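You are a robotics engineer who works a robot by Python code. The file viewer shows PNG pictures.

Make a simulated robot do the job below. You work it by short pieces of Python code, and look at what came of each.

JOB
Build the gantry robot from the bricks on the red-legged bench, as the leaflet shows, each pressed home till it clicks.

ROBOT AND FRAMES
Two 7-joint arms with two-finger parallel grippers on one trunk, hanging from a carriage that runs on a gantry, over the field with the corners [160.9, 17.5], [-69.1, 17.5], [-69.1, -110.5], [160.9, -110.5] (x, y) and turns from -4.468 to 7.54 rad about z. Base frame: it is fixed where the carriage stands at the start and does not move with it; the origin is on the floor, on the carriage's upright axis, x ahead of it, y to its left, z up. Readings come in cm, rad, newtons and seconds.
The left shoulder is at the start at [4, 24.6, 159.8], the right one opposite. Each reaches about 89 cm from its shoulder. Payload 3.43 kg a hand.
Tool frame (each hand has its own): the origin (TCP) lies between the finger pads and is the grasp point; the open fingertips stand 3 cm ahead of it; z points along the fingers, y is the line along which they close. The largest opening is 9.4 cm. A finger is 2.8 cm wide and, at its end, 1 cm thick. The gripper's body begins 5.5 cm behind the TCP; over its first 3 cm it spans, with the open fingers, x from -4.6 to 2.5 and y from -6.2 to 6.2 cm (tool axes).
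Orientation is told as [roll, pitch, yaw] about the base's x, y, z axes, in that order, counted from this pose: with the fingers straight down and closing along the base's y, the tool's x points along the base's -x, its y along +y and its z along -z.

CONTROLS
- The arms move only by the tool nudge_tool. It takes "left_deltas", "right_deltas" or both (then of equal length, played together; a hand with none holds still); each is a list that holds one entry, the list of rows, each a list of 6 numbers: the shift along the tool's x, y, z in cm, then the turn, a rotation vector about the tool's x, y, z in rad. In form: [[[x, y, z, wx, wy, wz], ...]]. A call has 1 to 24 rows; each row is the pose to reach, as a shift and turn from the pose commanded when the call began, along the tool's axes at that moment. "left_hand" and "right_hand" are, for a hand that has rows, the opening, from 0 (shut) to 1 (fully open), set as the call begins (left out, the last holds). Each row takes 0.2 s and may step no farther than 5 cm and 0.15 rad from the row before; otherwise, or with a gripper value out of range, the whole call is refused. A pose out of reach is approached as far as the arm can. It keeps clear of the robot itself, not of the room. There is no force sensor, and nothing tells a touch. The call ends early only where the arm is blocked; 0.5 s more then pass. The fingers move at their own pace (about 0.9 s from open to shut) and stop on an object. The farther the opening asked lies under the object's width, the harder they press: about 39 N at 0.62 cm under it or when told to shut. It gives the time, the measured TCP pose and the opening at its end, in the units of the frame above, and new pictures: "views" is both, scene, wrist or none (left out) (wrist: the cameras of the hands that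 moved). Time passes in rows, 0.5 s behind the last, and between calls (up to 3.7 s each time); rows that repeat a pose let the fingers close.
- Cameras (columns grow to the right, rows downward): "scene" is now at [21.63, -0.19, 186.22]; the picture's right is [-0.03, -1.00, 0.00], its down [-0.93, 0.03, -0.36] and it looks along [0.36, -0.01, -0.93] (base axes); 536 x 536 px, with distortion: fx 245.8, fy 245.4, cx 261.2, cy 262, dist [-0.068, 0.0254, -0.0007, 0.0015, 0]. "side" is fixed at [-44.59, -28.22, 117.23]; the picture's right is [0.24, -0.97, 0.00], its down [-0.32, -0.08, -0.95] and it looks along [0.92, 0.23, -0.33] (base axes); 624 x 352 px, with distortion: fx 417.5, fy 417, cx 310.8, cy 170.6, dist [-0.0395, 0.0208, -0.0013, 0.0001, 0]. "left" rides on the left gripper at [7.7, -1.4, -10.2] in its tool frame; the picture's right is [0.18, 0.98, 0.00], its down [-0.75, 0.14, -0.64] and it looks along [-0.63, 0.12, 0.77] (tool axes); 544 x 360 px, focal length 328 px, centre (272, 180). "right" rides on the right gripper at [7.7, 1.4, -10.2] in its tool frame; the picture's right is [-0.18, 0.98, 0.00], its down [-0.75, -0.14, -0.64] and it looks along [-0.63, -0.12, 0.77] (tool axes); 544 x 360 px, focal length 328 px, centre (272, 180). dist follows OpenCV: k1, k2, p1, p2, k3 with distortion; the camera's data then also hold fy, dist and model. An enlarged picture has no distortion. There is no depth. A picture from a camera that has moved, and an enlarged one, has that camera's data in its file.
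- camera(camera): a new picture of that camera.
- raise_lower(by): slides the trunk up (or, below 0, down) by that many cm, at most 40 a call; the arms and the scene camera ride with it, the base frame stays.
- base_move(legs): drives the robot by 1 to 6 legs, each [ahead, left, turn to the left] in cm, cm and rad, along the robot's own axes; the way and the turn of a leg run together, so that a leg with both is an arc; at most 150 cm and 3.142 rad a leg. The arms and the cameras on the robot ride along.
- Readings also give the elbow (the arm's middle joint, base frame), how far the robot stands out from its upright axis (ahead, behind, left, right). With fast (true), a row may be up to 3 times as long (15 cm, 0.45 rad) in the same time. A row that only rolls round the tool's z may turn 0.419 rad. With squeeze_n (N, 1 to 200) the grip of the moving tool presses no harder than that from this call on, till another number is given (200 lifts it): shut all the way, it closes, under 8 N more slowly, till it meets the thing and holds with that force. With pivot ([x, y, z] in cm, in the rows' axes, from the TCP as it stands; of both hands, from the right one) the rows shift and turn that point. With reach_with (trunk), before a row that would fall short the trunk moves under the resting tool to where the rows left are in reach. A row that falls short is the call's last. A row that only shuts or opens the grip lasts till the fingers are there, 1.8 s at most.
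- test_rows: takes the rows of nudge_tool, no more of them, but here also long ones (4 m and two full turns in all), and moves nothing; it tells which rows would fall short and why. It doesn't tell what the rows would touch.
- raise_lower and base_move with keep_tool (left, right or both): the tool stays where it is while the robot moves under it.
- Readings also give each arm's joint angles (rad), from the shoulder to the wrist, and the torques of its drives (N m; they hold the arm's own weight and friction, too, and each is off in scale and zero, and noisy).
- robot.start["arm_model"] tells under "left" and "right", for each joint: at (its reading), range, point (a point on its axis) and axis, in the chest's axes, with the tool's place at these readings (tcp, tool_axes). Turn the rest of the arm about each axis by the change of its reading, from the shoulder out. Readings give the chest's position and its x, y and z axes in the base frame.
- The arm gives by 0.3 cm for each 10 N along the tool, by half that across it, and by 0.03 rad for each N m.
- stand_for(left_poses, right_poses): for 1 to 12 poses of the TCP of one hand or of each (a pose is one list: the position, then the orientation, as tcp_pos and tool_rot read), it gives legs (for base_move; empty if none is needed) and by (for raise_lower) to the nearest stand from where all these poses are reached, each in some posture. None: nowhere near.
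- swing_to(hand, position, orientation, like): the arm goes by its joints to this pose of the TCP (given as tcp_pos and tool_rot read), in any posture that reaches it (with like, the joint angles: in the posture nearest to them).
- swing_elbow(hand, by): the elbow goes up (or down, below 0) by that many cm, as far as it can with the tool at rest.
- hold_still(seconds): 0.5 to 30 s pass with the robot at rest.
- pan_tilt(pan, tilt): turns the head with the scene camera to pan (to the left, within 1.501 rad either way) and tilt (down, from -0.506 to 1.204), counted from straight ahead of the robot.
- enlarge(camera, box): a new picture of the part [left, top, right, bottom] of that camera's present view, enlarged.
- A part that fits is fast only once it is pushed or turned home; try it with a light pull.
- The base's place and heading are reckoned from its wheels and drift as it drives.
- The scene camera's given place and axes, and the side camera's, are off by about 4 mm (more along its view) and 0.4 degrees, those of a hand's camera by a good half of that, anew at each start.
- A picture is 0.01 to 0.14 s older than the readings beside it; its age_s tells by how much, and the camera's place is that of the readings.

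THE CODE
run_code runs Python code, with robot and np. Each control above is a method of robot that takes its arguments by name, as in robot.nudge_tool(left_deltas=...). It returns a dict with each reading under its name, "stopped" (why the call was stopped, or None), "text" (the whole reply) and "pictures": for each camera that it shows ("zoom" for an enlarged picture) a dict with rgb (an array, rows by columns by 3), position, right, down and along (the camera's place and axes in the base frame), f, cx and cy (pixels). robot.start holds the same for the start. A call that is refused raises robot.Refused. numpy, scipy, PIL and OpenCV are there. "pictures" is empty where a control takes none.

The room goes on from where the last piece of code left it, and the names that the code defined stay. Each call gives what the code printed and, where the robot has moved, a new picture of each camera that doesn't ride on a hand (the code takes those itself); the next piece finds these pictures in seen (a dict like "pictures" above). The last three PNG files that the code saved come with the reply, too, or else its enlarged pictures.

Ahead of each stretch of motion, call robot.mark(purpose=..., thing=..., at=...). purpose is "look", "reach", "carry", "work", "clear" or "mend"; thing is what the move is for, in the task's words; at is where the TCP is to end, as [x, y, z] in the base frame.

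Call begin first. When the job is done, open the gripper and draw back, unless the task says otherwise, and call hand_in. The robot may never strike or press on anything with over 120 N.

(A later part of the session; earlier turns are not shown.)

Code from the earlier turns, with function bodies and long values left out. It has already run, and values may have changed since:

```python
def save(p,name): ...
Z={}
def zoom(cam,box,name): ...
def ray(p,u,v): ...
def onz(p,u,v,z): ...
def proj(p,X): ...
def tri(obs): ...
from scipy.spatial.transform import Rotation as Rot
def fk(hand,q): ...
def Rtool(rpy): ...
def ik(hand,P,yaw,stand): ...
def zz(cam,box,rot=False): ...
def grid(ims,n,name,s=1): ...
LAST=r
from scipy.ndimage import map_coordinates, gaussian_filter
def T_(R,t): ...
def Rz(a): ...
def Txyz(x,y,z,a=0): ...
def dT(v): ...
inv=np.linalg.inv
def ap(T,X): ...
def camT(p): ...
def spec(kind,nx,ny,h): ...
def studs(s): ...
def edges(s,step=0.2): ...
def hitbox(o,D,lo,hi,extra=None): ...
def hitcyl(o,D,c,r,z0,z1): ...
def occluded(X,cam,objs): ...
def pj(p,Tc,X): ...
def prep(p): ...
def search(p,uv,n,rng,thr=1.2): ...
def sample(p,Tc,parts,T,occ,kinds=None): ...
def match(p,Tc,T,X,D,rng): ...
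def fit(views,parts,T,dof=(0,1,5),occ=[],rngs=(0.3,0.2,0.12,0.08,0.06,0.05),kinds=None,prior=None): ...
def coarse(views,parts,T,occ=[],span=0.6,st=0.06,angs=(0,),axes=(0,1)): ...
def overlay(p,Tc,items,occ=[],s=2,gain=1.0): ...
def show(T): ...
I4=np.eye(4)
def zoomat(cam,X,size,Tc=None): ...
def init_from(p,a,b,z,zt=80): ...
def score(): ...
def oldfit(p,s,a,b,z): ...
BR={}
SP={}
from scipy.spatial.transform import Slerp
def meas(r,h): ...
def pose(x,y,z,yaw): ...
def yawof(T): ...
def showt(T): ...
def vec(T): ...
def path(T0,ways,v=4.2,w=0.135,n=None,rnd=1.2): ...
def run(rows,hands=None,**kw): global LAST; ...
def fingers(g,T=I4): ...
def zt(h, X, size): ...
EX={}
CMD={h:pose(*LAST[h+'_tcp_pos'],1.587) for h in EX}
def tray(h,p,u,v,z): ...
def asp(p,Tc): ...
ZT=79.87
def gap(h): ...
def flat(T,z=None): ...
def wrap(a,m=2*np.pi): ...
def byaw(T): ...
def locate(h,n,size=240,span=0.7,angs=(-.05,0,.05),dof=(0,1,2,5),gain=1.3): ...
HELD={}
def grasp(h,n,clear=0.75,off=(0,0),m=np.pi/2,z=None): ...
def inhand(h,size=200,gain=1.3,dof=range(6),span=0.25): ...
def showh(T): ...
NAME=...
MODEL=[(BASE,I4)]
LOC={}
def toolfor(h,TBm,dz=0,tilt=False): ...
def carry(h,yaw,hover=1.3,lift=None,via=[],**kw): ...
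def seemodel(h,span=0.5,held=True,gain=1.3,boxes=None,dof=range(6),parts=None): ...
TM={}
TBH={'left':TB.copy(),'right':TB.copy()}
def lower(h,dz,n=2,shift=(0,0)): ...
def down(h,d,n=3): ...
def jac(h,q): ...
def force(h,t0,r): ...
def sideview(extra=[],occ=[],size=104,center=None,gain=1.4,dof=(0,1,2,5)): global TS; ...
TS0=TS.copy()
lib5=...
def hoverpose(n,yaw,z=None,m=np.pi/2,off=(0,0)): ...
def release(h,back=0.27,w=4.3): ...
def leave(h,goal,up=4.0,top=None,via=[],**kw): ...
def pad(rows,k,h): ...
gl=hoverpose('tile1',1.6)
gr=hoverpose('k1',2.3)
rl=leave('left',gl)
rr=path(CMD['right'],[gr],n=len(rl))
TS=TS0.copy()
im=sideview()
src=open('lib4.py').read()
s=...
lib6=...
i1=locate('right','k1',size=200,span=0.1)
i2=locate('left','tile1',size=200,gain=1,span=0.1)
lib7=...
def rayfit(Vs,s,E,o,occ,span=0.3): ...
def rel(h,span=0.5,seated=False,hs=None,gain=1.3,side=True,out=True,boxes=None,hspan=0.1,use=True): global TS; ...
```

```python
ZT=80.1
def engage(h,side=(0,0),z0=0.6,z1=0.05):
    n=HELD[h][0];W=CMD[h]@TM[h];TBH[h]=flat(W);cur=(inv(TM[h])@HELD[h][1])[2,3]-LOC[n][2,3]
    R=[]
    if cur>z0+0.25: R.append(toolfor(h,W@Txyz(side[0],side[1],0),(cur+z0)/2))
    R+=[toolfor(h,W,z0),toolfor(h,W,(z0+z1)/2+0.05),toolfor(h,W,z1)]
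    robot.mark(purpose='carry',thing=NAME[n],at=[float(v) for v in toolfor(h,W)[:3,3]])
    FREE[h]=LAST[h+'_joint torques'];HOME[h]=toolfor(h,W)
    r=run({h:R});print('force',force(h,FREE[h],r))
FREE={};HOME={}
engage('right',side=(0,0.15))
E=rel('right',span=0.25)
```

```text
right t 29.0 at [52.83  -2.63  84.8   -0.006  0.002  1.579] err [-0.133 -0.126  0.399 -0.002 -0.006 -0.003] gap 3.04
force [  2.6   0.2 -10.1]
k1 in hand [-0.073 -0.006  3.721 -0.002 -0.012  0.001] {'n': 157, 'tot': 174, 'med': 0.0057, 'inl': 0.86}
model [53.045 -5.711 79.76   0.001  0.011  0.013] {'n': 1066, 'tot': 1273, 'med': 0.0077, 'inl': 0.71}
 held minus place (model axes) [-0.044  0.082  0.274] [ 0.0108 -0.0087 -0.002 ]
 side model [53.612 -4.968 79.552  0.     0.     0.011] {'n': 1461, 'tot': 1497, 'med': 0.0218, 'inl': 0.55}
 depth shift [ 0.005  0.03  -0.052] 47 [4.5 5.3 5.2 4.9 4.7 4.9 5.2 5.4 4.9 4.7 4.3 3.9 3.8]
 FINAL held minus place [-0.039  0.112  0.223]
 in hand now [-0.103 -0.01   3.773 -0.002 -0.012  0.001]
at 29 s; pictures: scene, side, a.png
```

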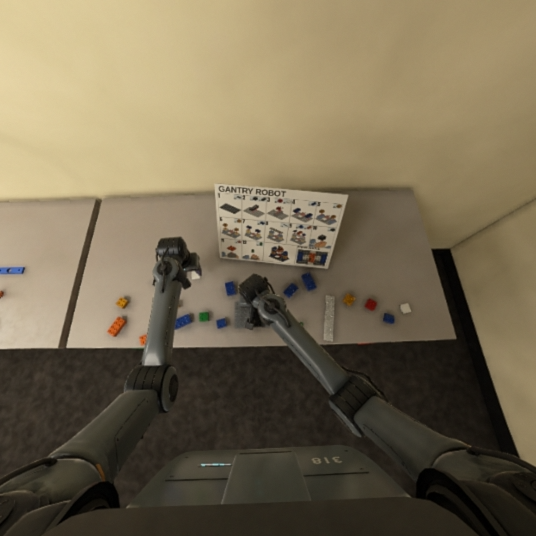

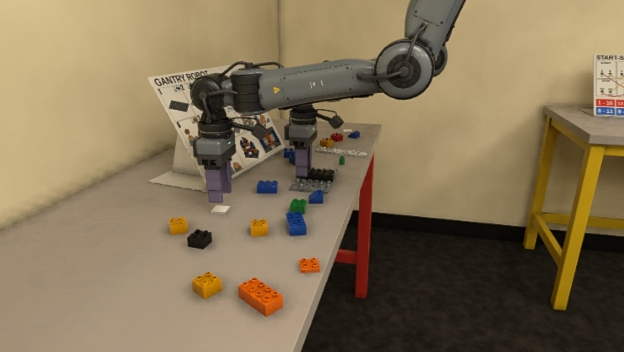

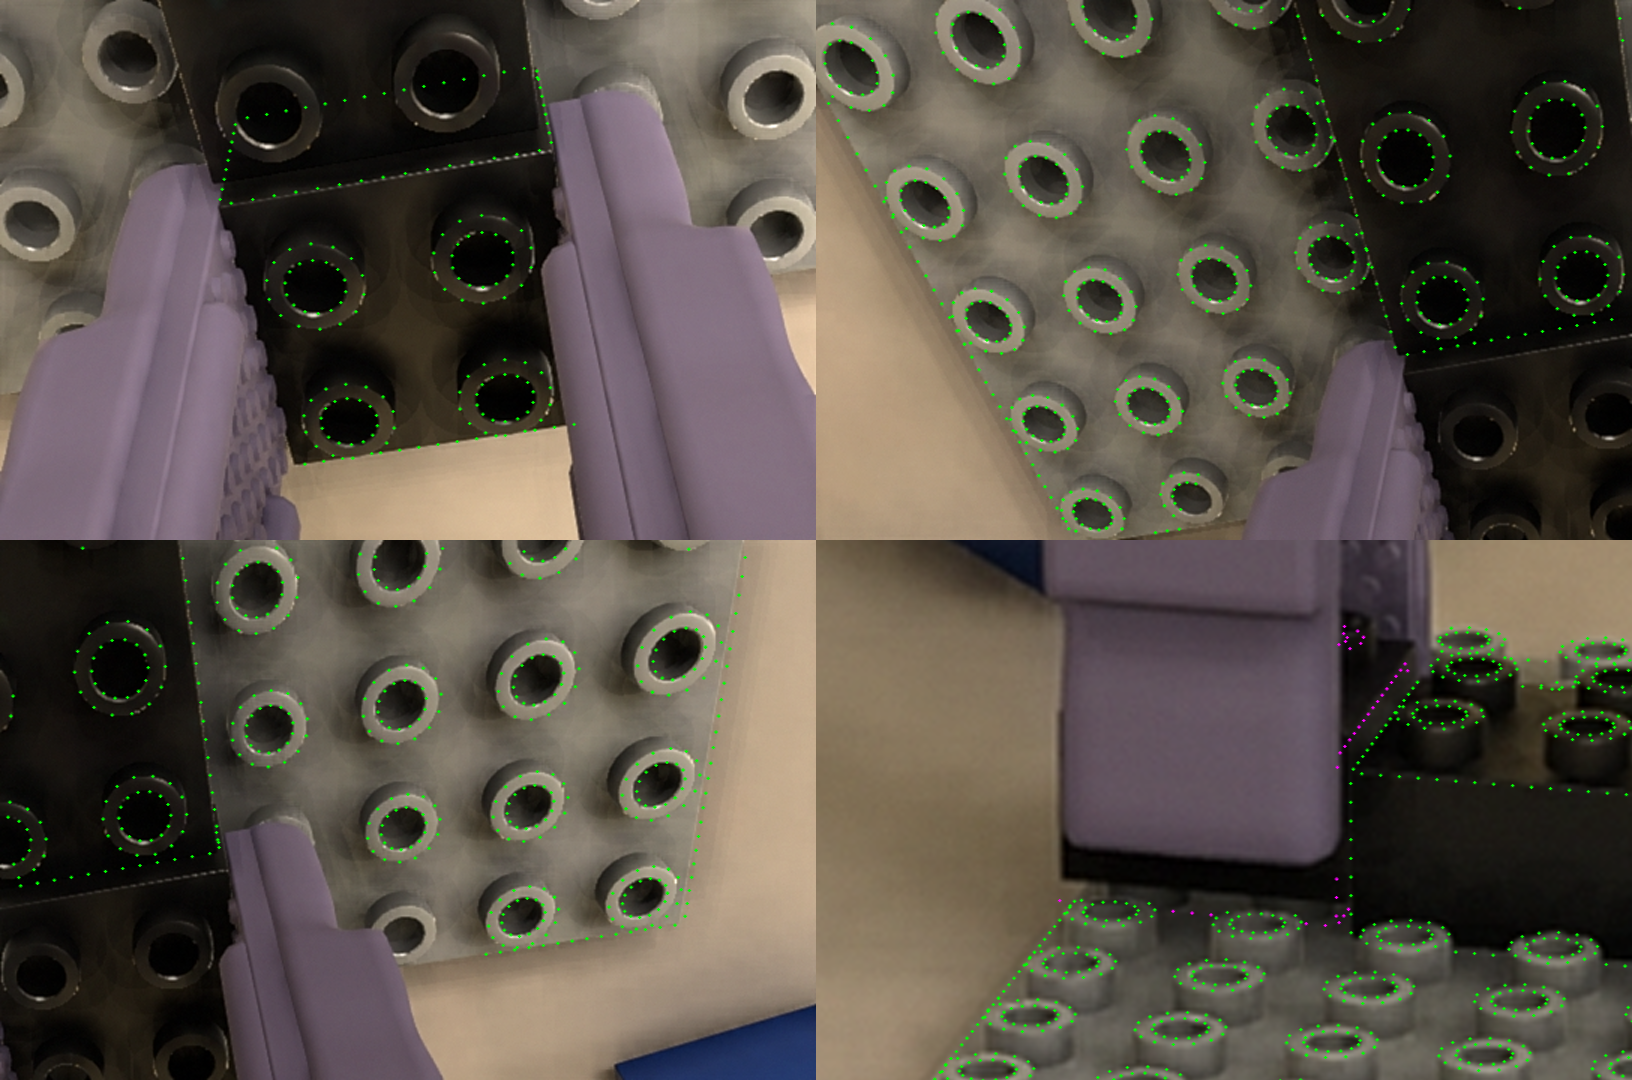

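```python
lib8=r'''
def seemodel(h,span=0.5,held=True,gain=1.3,boxes=None,parts=None,seated=False):
    if seated: Tm=HELD[h][1]@inv(LOC[HELD[h][0]])
    else:
        C=CMD[h].copy();dz=LAST[h+'_tcp_pos'][2]-C[2,3]
        if dz>0.2: C[2,3]+=dz
        Tm=inv(C)@TBH[h]
    oc=fingers(gap(h)-0.1);parts=parts or MODEL
    if held: oc=oc+[(SP[HELD[h][0]],HELD[h][1])]
    boxes=boxes or [[60,0,300,160],[244,0,484,160],[60,100,300,260],[244,100,484,260]]
    V=[(robot.enlarge(camera=h,box=b)['pictures']['zoom'],EX[h]) for b in boxes];best=None
    for dz in (0,-0.2,0.2):
        T=Tm@Txyz(0,0,dz)
        T=coarse(V,parts,T,oc,span=span+abs(dz)/2,st=0.1)
        T,info=fit(V,parts,T,dof=(0,1,2,5),occ=oc,rngs=(.2,.15,.12,.1))
        T,info=fit(V,parts,T,dof=range(6),occ=oc,rngs=(.12,.08,.06,.05,.04))
        if best is None or info['inl']>best[1]['inl']: best=(T,info)
        if info['inl']>0.88: break
    Tm,info=best
    TM[h]=Tm;W=CMD[h]@Tm;print('model',show(W),info);Z['mv'+h]=V
    if held:
        n,Th=HELD[h];E=inv(Tm)@Th;print(' held minus place (model axes)',(E[:3,3]-LOC[n][:3,3]).round(3),Rot.from_matrix(E[:3,:3]@LOC[n][:3,:3].T).as_rotvec().round(4))
    return [overlay(p,Tc,[(parts,Tm)],oc,s=1.5,gain=gain) for p,Tc in V]
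def sidecheck(h,E,gain=1.3,search=False):
    n=HELD[h][0];s=SP[n];Mi=inv(TM[h]);fo=fingers(gap(h)+0.05,Mi)
    fo=[(dict(kind='box',lo=np.array(b['lo'])+[.08,0,0],hi=np.array(b['hi'])-[.08,0,.1 if k<2 else 0]),T) for k,(b,T) in enumerate(fo)]
    a=zoomat('side',ap(TS,LOC[n][:3,3]*[0,0,.5]+[0,0,1.5]),104);V=[(a,camT(a))]
    oc=[(s_,TS@T_1) for s_,T_1 in fo+[(s,E)]]
    T1=coarse(V,MODEL,TS,oc,span=0.3,st=0.06,axes=(1,2))
    T1,info=fit(V,MODEL,T1,dof=(1,2,5),occ=oc,rngs=(.12,.1,.08,.08,.06));print(' side model',show(T1),info)
    Vs=(a,inv(T1)@camT(a));E=E.copy()
    d,ds,sc_,k=rayfit(Vs,s,E,(Mi@EX[h])[:3,3],fo+MODEL)
    print(' side view would shift by',np.round(d,3),k,sc_[::5].round(1))
    if search: E[:3,3]+=d
    u,v=pj(a,Vs[1],E[None,:3,3])[0];l=int(np.clip(u-102,0,624-204));t=int(np.clip(v-80,0,350-135))
    return E,overlay(a,Vs[1],[(MODEL,I4),([(s,I4)],E)],fo,s=4,gain=gain)[4*t:4*t+540,4*l:4*l+816]
def rel(h,span=0.5,seated=False,hs=None,gain=1.3,side=True,boxes=None,hspan=0.1,first=True,use=True):
    n,Th=HELD[h];s=SP[n];hs=hs or (260 if s['nx']>2 else 190)
    if first: i0=inhand(h,size=hs,span=hspan,gain=gain)
    ims=seemodel(h,span=span,seated=seated,gain=gain,boxes=boxes)
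    if not first:
        p=zt(h,ap(Th,np.array([0,0,s['h']/2])),hs);oc=fingers(gap(h)-0.1)+[(s_,TM[h]@T_1) for s_,T_1 in MODEL]
        T,info=fit([(p,EX[h])],[(s,I4)],Th,dof=(0,1),occ=oc,rngs=(.15,.1,.08,.06));print(' slip in the fingers',(T[:3,3]-Th[:3,3]).round(3),info)
        i0=overlay(p,EX[h],[([(s,I4)],Th)],oc,s=1.5,gain=gain)
    E=inv(TM[h])@HELD[h][1];res=[i0,ims[0],ims[1]]
    if side:
        E,im=sidecheck(h,E,gain,search=first and use);res.append(im);HELD[h]=(n,TM[h]@E)
    print(' FINAL held minus place',(E[:3,3]-LOC[n][:3,3]).round(3),'in hand',showh(HELD[h][1]))
    grid(res,2,'a.png');return E
'''
open('lib8.py','w').write(lib8);exec(lib8)
Th=HELD['right'][1].copy();Th[:3,3]=[0.028,-0.0,3.556];HELD['right']=('k1',Th)
E=rel('right',span=0.3,first=False)
```

```text
model [53.06  -5.694 79.712  0.001  0.007  0.012] {'n': 1247, 'tot': 1262, 'med': 0.0054, 'inl': 0.94}
 held minus place (model axes) [-0.068 -0.035  0.488] [ 0.0109 -0.0047 -0.0008]
 slip in the fingers [0.005 0.013 0.   ] {'n': 153, 'tot': 154, 'med': 0.0106, 'inl': 0.83}
 side model [53.612 -4.967 79.551  0.     0.     0.011] {'n': 1456, 'tot': 1485, 'med': 0.0222, 'inl': 0.55}
 side view would shift by [ 0.019  0.115 -0.198] 50 [3.8 3.8 3.8 3.8 4.1 4.7 5.2 5.  5.  5.2 5.2 5.2 5.1]
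 FINAL held minus place [-0.068 -0.035  0.488] in hand [ 0.028  0.     3.556 -0.002 -0.012  0.001]
at 29 s; pictures: a.png
```

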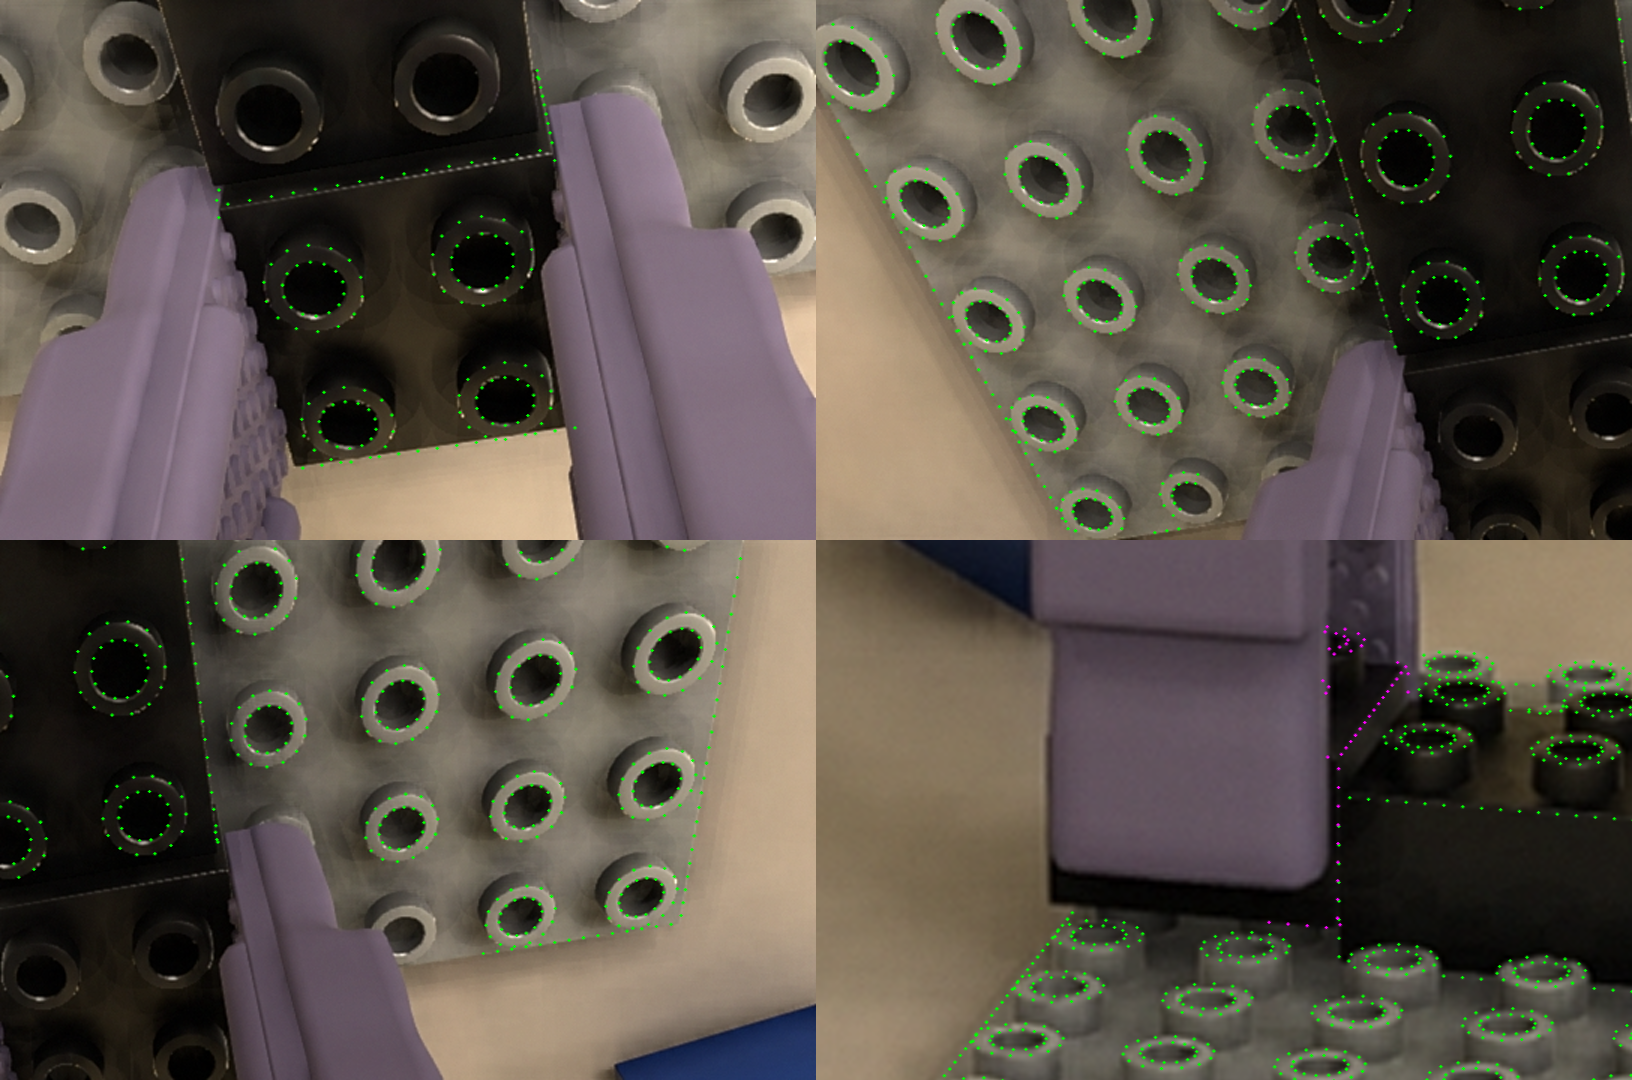

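```python
h='right'
T=CMD[h].copy();T[:3,3]+=[0.07,0.0,0.5]
robot.mark(purpose='carry',thing=NAME['k1'],at=[float(v) for v in T[:3,3]-[0,0,.55]])
run({h:[T]})
E=rel('right',span=0.2,first=False)
```

```text
right t 29.6 at [52.97  -2.7   84.96  -0.001 -0.002  1.58 ] err [-0.063 -0.196  0.059  0.002 -0.001 -0.002] gap 3.04
model [53.038 -5.689 80.181 -0.     0.004  0.012] {'n': 1232, 'tot': 1245, 'med': 0.005, 'inl': 0.95}
 held minus place (model axes) [ 0.027 -0.043  0.525] [ 0.0126 -0.0022 -0.0008]
 slip in the fingers [0.005 0.014 0.   ] {'n': 146, 'tot': 148, 'med': 0.0089, 'inl': 0.85}
 side model [53.612 -4.968 79.553  0.     0.     0.01 ] {'n': 1464, 'tot': 1491, 'med': 0.022, 'inl': 0.54}
 side view would shift by [-0.002 -0.01   0.017] 45 [4.3 4.5 4.5 4.6 5.1 5.8 5.8 4.9 4.3 4.1 4.1 4.9 5.2]
 FINAL held minus place [ 0.027 -0.043  0.525] in hand [ 0.028  0.     3.556 -0.002 -0.012  0.001]
at 30 s; pictures: scene, side, a.png
```

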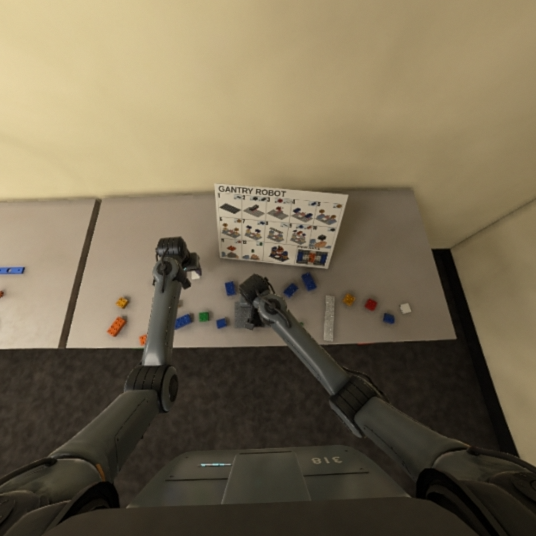

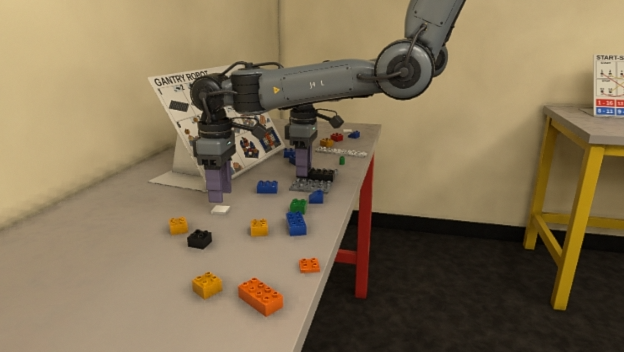

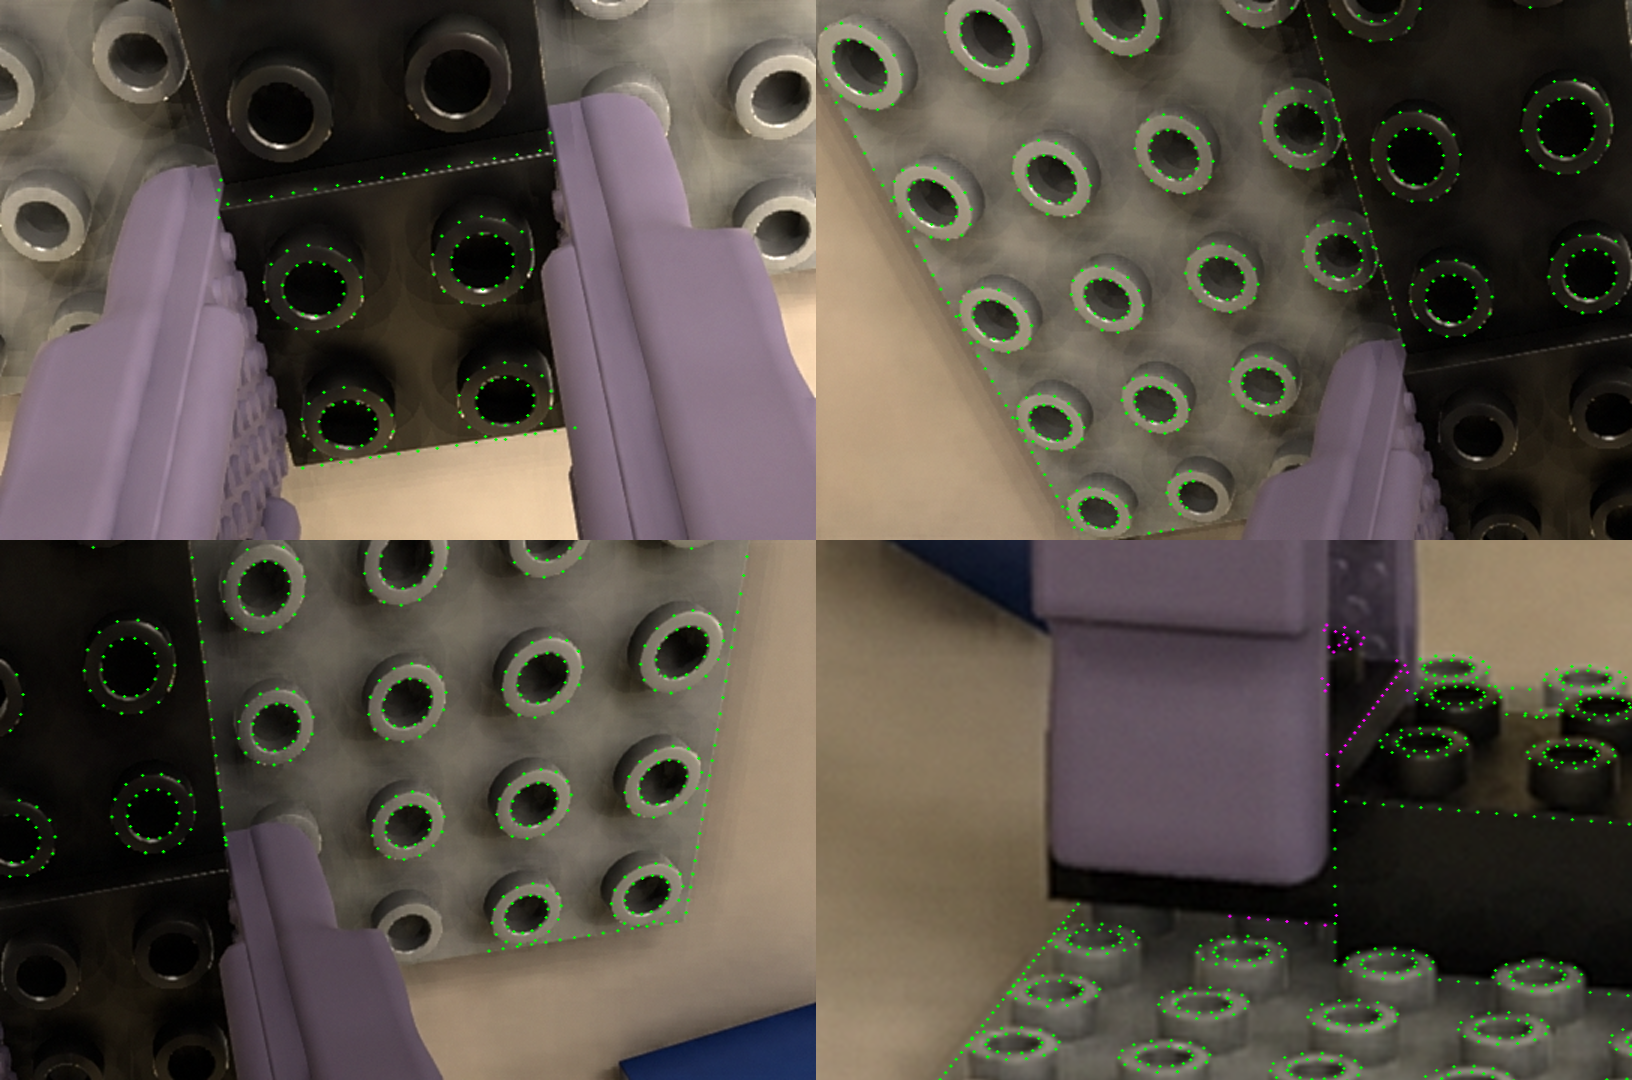

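```python
T=CMD[h].copy();T[:3,3]+=[-0.01,0.01,-0.25];T2=T.copy();T2[2,3]-=0.25
r=run({h:[T,T2]});print(force(h,FREE[h],r))
E=rel('right',span=0.2,first=False)
```

```text
right t 30.2 at [53.01  -2.76  84.6   -0.001  0.     1.58 ] err [-0.013 -0.266  0.199  0.    -0.001 -0.002] gap 3.04
[ 3.   1.4 -8.4]
model [53.046 -5.714 79.819 -0.001  0.004  0.012] {'n': 1244, 'tot': 1283, 'med': 0.0053, 'inl': 0.94}
 held minus place (model axes) [ 0.011 -0.009  0.387] [ 0.0129 -0.0024 -0.001 ]
 slip in the fingers [0.005 0.013 0.   ] {'n': 147, 'tot': 148, 'med': 0.0099, 'inl': 0.84}
 side model [53.612 -4.992 79.562  0.     0.     0.012] {'n': 1459, 'tot': 1492, 'med': 0.0213, 'inl': 0.54}
 side view would shift by [ 0.01   0.065 -0.112] 51 [3.7 3.6 3.7 4.  4.1 4.6 5.  5.3 5.3 5.3 5.3 5.3 5.3]
 FINAL held minus place [ 0.011 -0.009  0.387] in hand [ 0.028  0.     3.556 -0.002 -0.012  0.001]
at 30 s; pictures: scene, side, a.png
```

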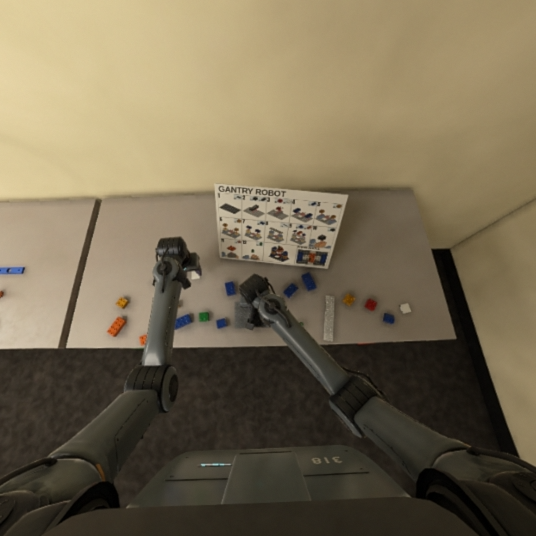

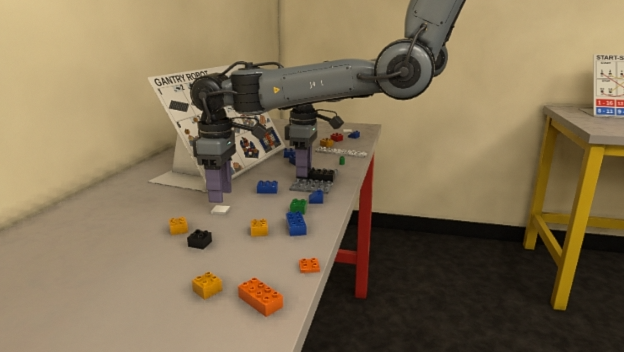

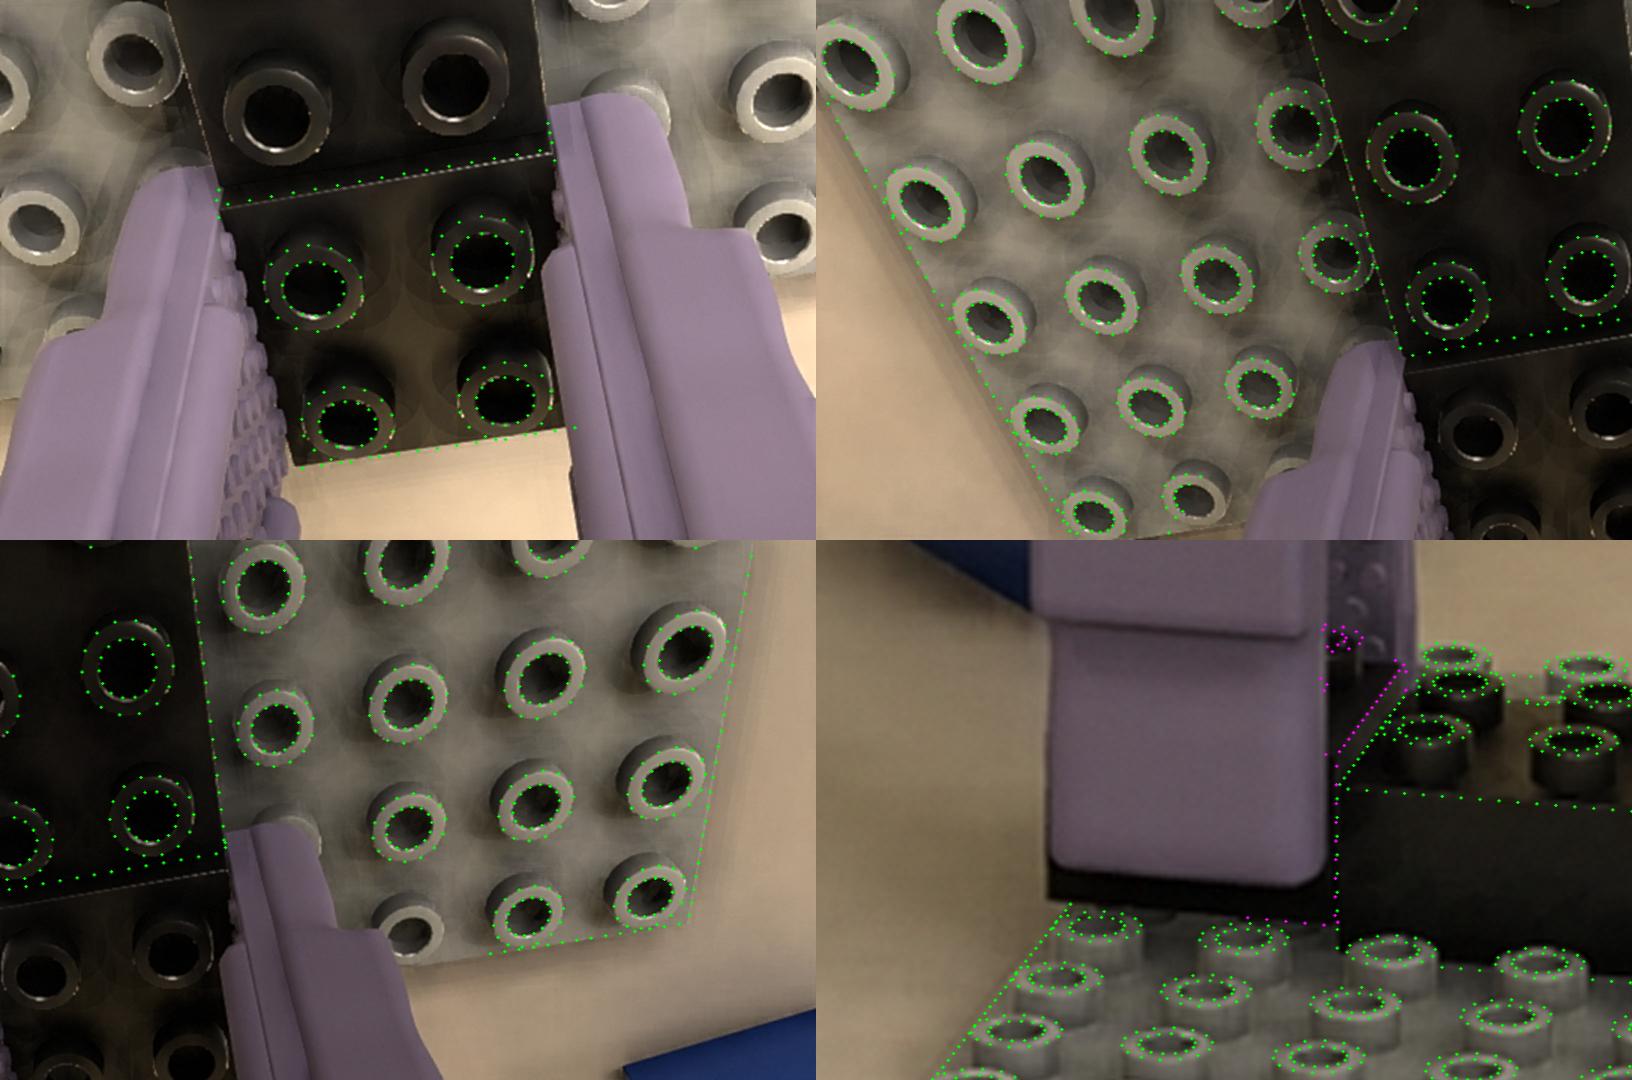

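```python
robot.mark(purpose='work',thing=NAME['k1'],at=[float(v) for v in CMD[h][:3,3]])
r=down(h,1.3,n=4);print(force(h,FREE[h],r))
E=rel('right',span=0.2,first=False)
```

```text
right t 31.2 at [52.95  -2.48  84.37  -0.003  0.001  1.579] err [-0.073  0.014  1.269 -0.001 -0.003 -0.003] gap 3.04
torques [4.17, 0.21, 1.69, -0.61, -0.03, 2.24, -0.01]
[  9.1   3.7 -35.9]
model [53.048 -5.715 78.834  0.001  0.007  0.012] {'n': 1286, 'tot': 1305, 'med': 0.0052, 'inl': 0.95}
 held minus place (model axes) [ 0.009 -0.007  0.068] [ 0.0116 -0.0049 -0.0012]
 slip in the fingers [0.005 0.011 0.   ] {'n': 145, 'tot': 146, 'med': 0.0095, 'inl': 0.84}
 side model [53.611 -4.881 79.531  0.     0.     0.012] {'n': 1429, 'tot': 1445, 'med': 0.0227, 'inl': 0.53}
 side view would shift by [ 0.021  0.13  -0.224] 46 [2.5 2.7 3.2 3.7 3.9 4.2 4.  4.  3.7 3.6 3.8 4.3 4.2]
 FINAL held minus place [ 0.009 -0.007  0.068] in hand [ 0.028  0.     3.556 -0.002 -0.012  0.001]
at 31 s; pictures: scene, side, a.png
```

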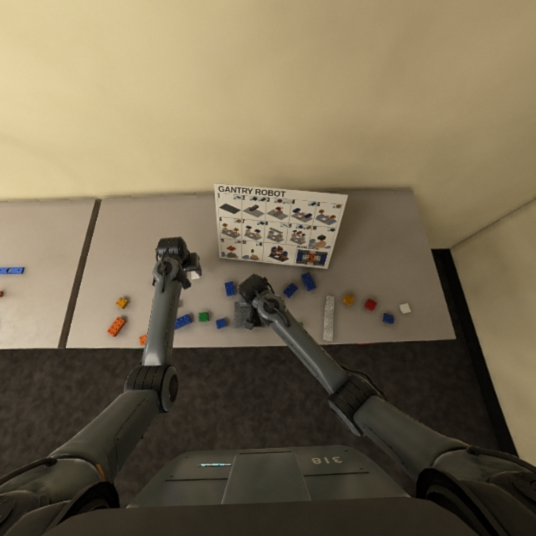

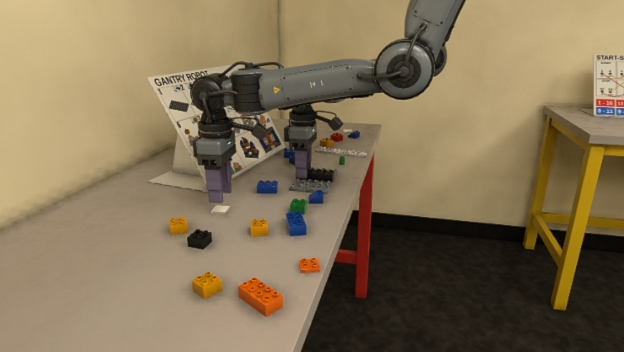

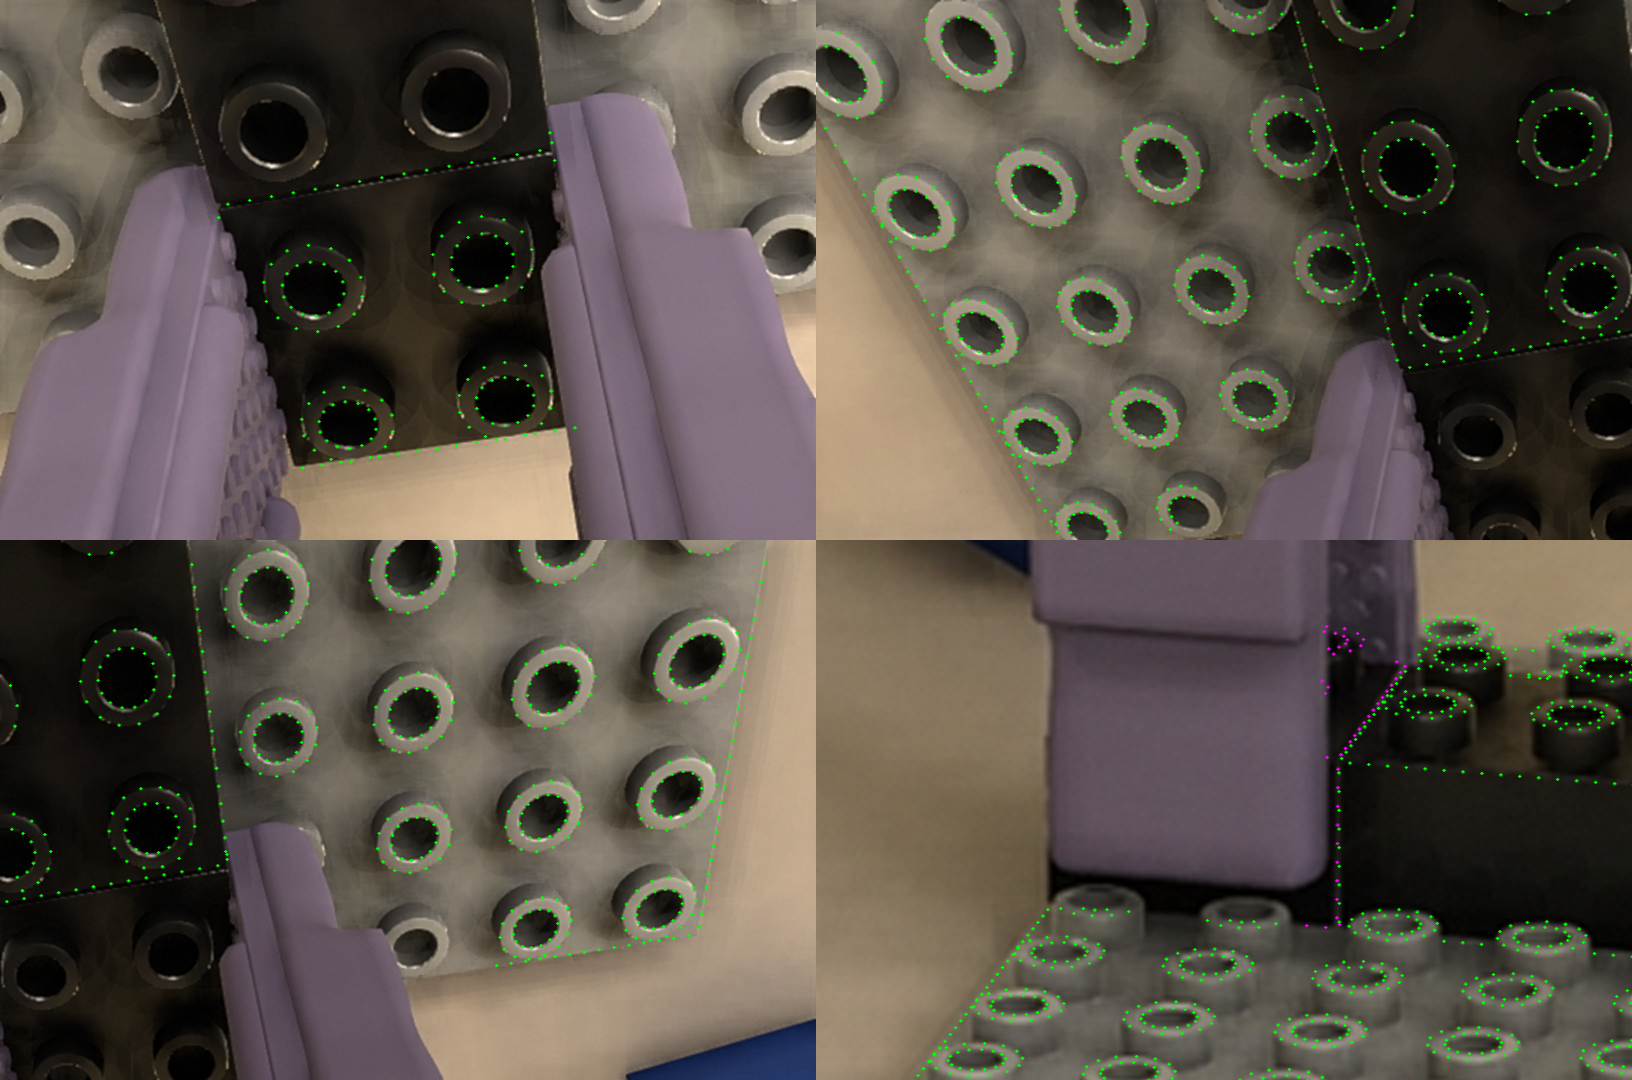

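```python
r=down(h,0.5,n=2);print(force(h,FREE[h],r))
E=rel('right',span=0.1,first=False,seated=True)
```

```text
right t 31.8 at [52.92  -2.39  84.08  -0.001  0.     1.579] err [-0.103  0.104  1.479  0.    -0.001 -0.003] gap 3.06
torques [3.71, 1.34, 0.99, -3.16, 0.17, 2.65, 0.11]
[ 13.1   6.4 -45.4]
model [53.055 -5.766 78.528  0.     0.004  0.012] {'n': 1283, 'tot': 1305, 'med': 0.0053, 'inl': 0.95}
 held minus place (model axes) [ 0.003  0.043 -0.123] [ 0.0123 -0.0025 -0.0007]
 slip in the fingers [-0.071 -0.009 -0.001] {'n': 142, 'tot': 142, 'med': 0.0063, 'inl': 0.93}
 side model [53.611 -4.869 79.529  0.     0.     0.013] {'n': 1411, 'tot': 1441, 'med': 0.0227, 'inl': 0.54}
 side view would shift by [ 0.022  0.136 -0.232] 28 [2.2 3.4 4.5 4.3 4.  4.4 4.7 4.3 4.4 4.8 5.4 5.7 5.8]
 FINAL held minus place [ 0.003  0.043 -0.123] in hand [ 0.028  0.     3.556 -0.002 -0.012  0.001]
at 32 s; pictures: scene, side, a.png
```

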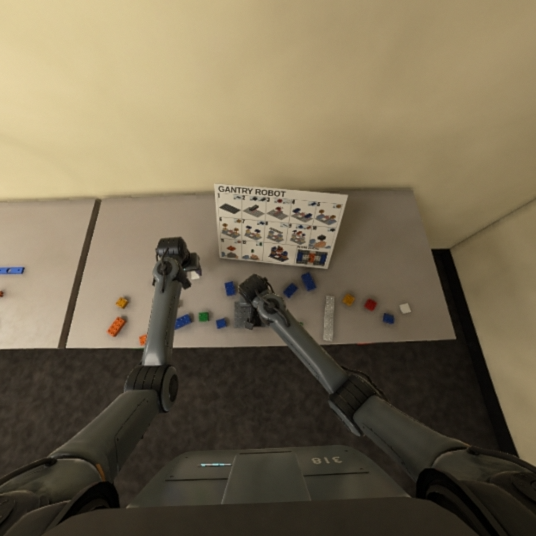

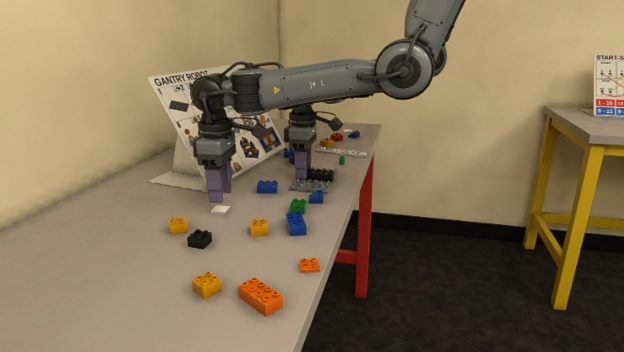

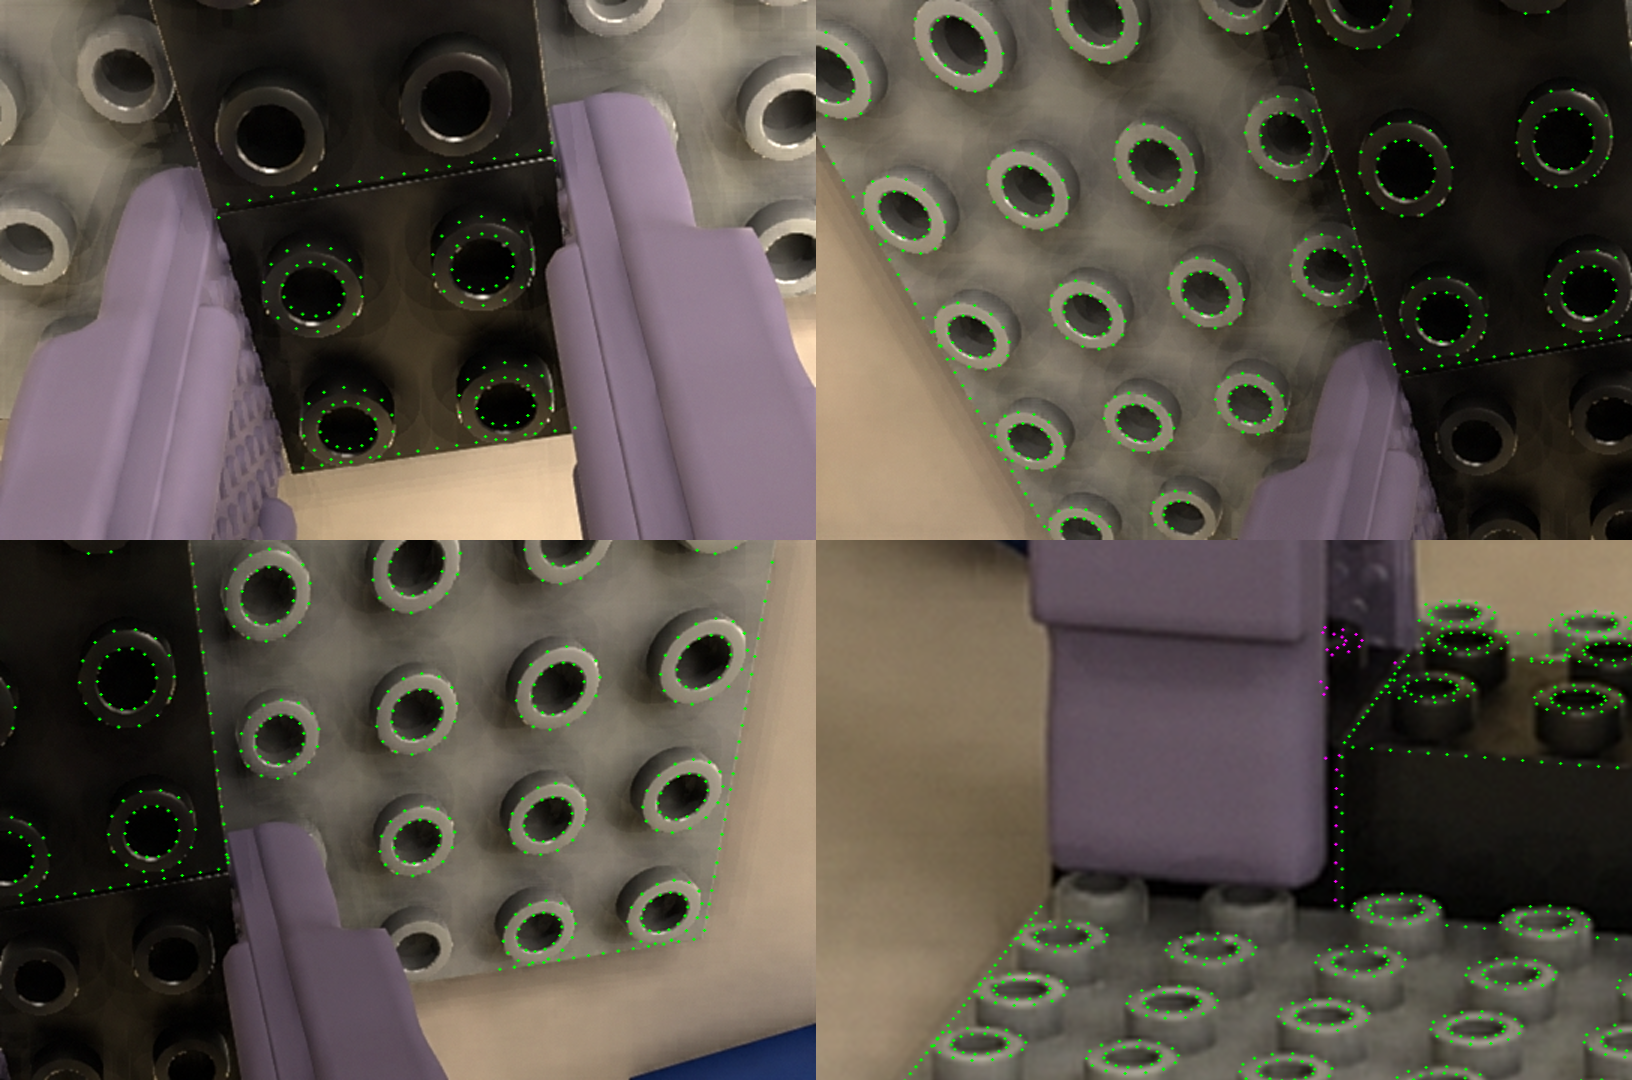

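```python
def pull(h,zfree=None,amount=0.2,look=True):
    n=HELD[h][0];zfree=zfree or TBH[h][2,3];W=CMD[h]@TM[h];before=TM[h].copy()
    HELD[h]=(n,TM[h]@LOC[n])
    down(h,-(zfree-W[2,3]+amount),n=2)
    ims=seemodel(h,span=0.1,seated=True);d=inv(before)@TM[h];print('PULL: model moved in the hand by',show(d))
    return ims
ims=pull('right')
grid(ims[:2],2,'a.png')
```

```text
right t 32.7 at [52.95  -2.68  84.42  -0.002 -0.003  1.58 ] err [-0.073 -0.186 -0.007  0.003 -0.002 -0.002] gap 3.05
torques [12.02, -7.2, 0.79, 9.33, -0.17, 0.04, 0.07]
model [53.051 -5.766 80.354 -0.     0.004  0.011] {'n': 1287, 'tot': 1304, 'med': 0.0054, 'inl': 0.96}
 held minus place (model axes) [0.003 0.    0.001] [0.0003 0.0007 0.0002]
PULL: model moved in the hand by [-0.003 -0.     0.    -0.    -0.001 -0.   ]
at 33 s; pictures: scene, side, a.png
```

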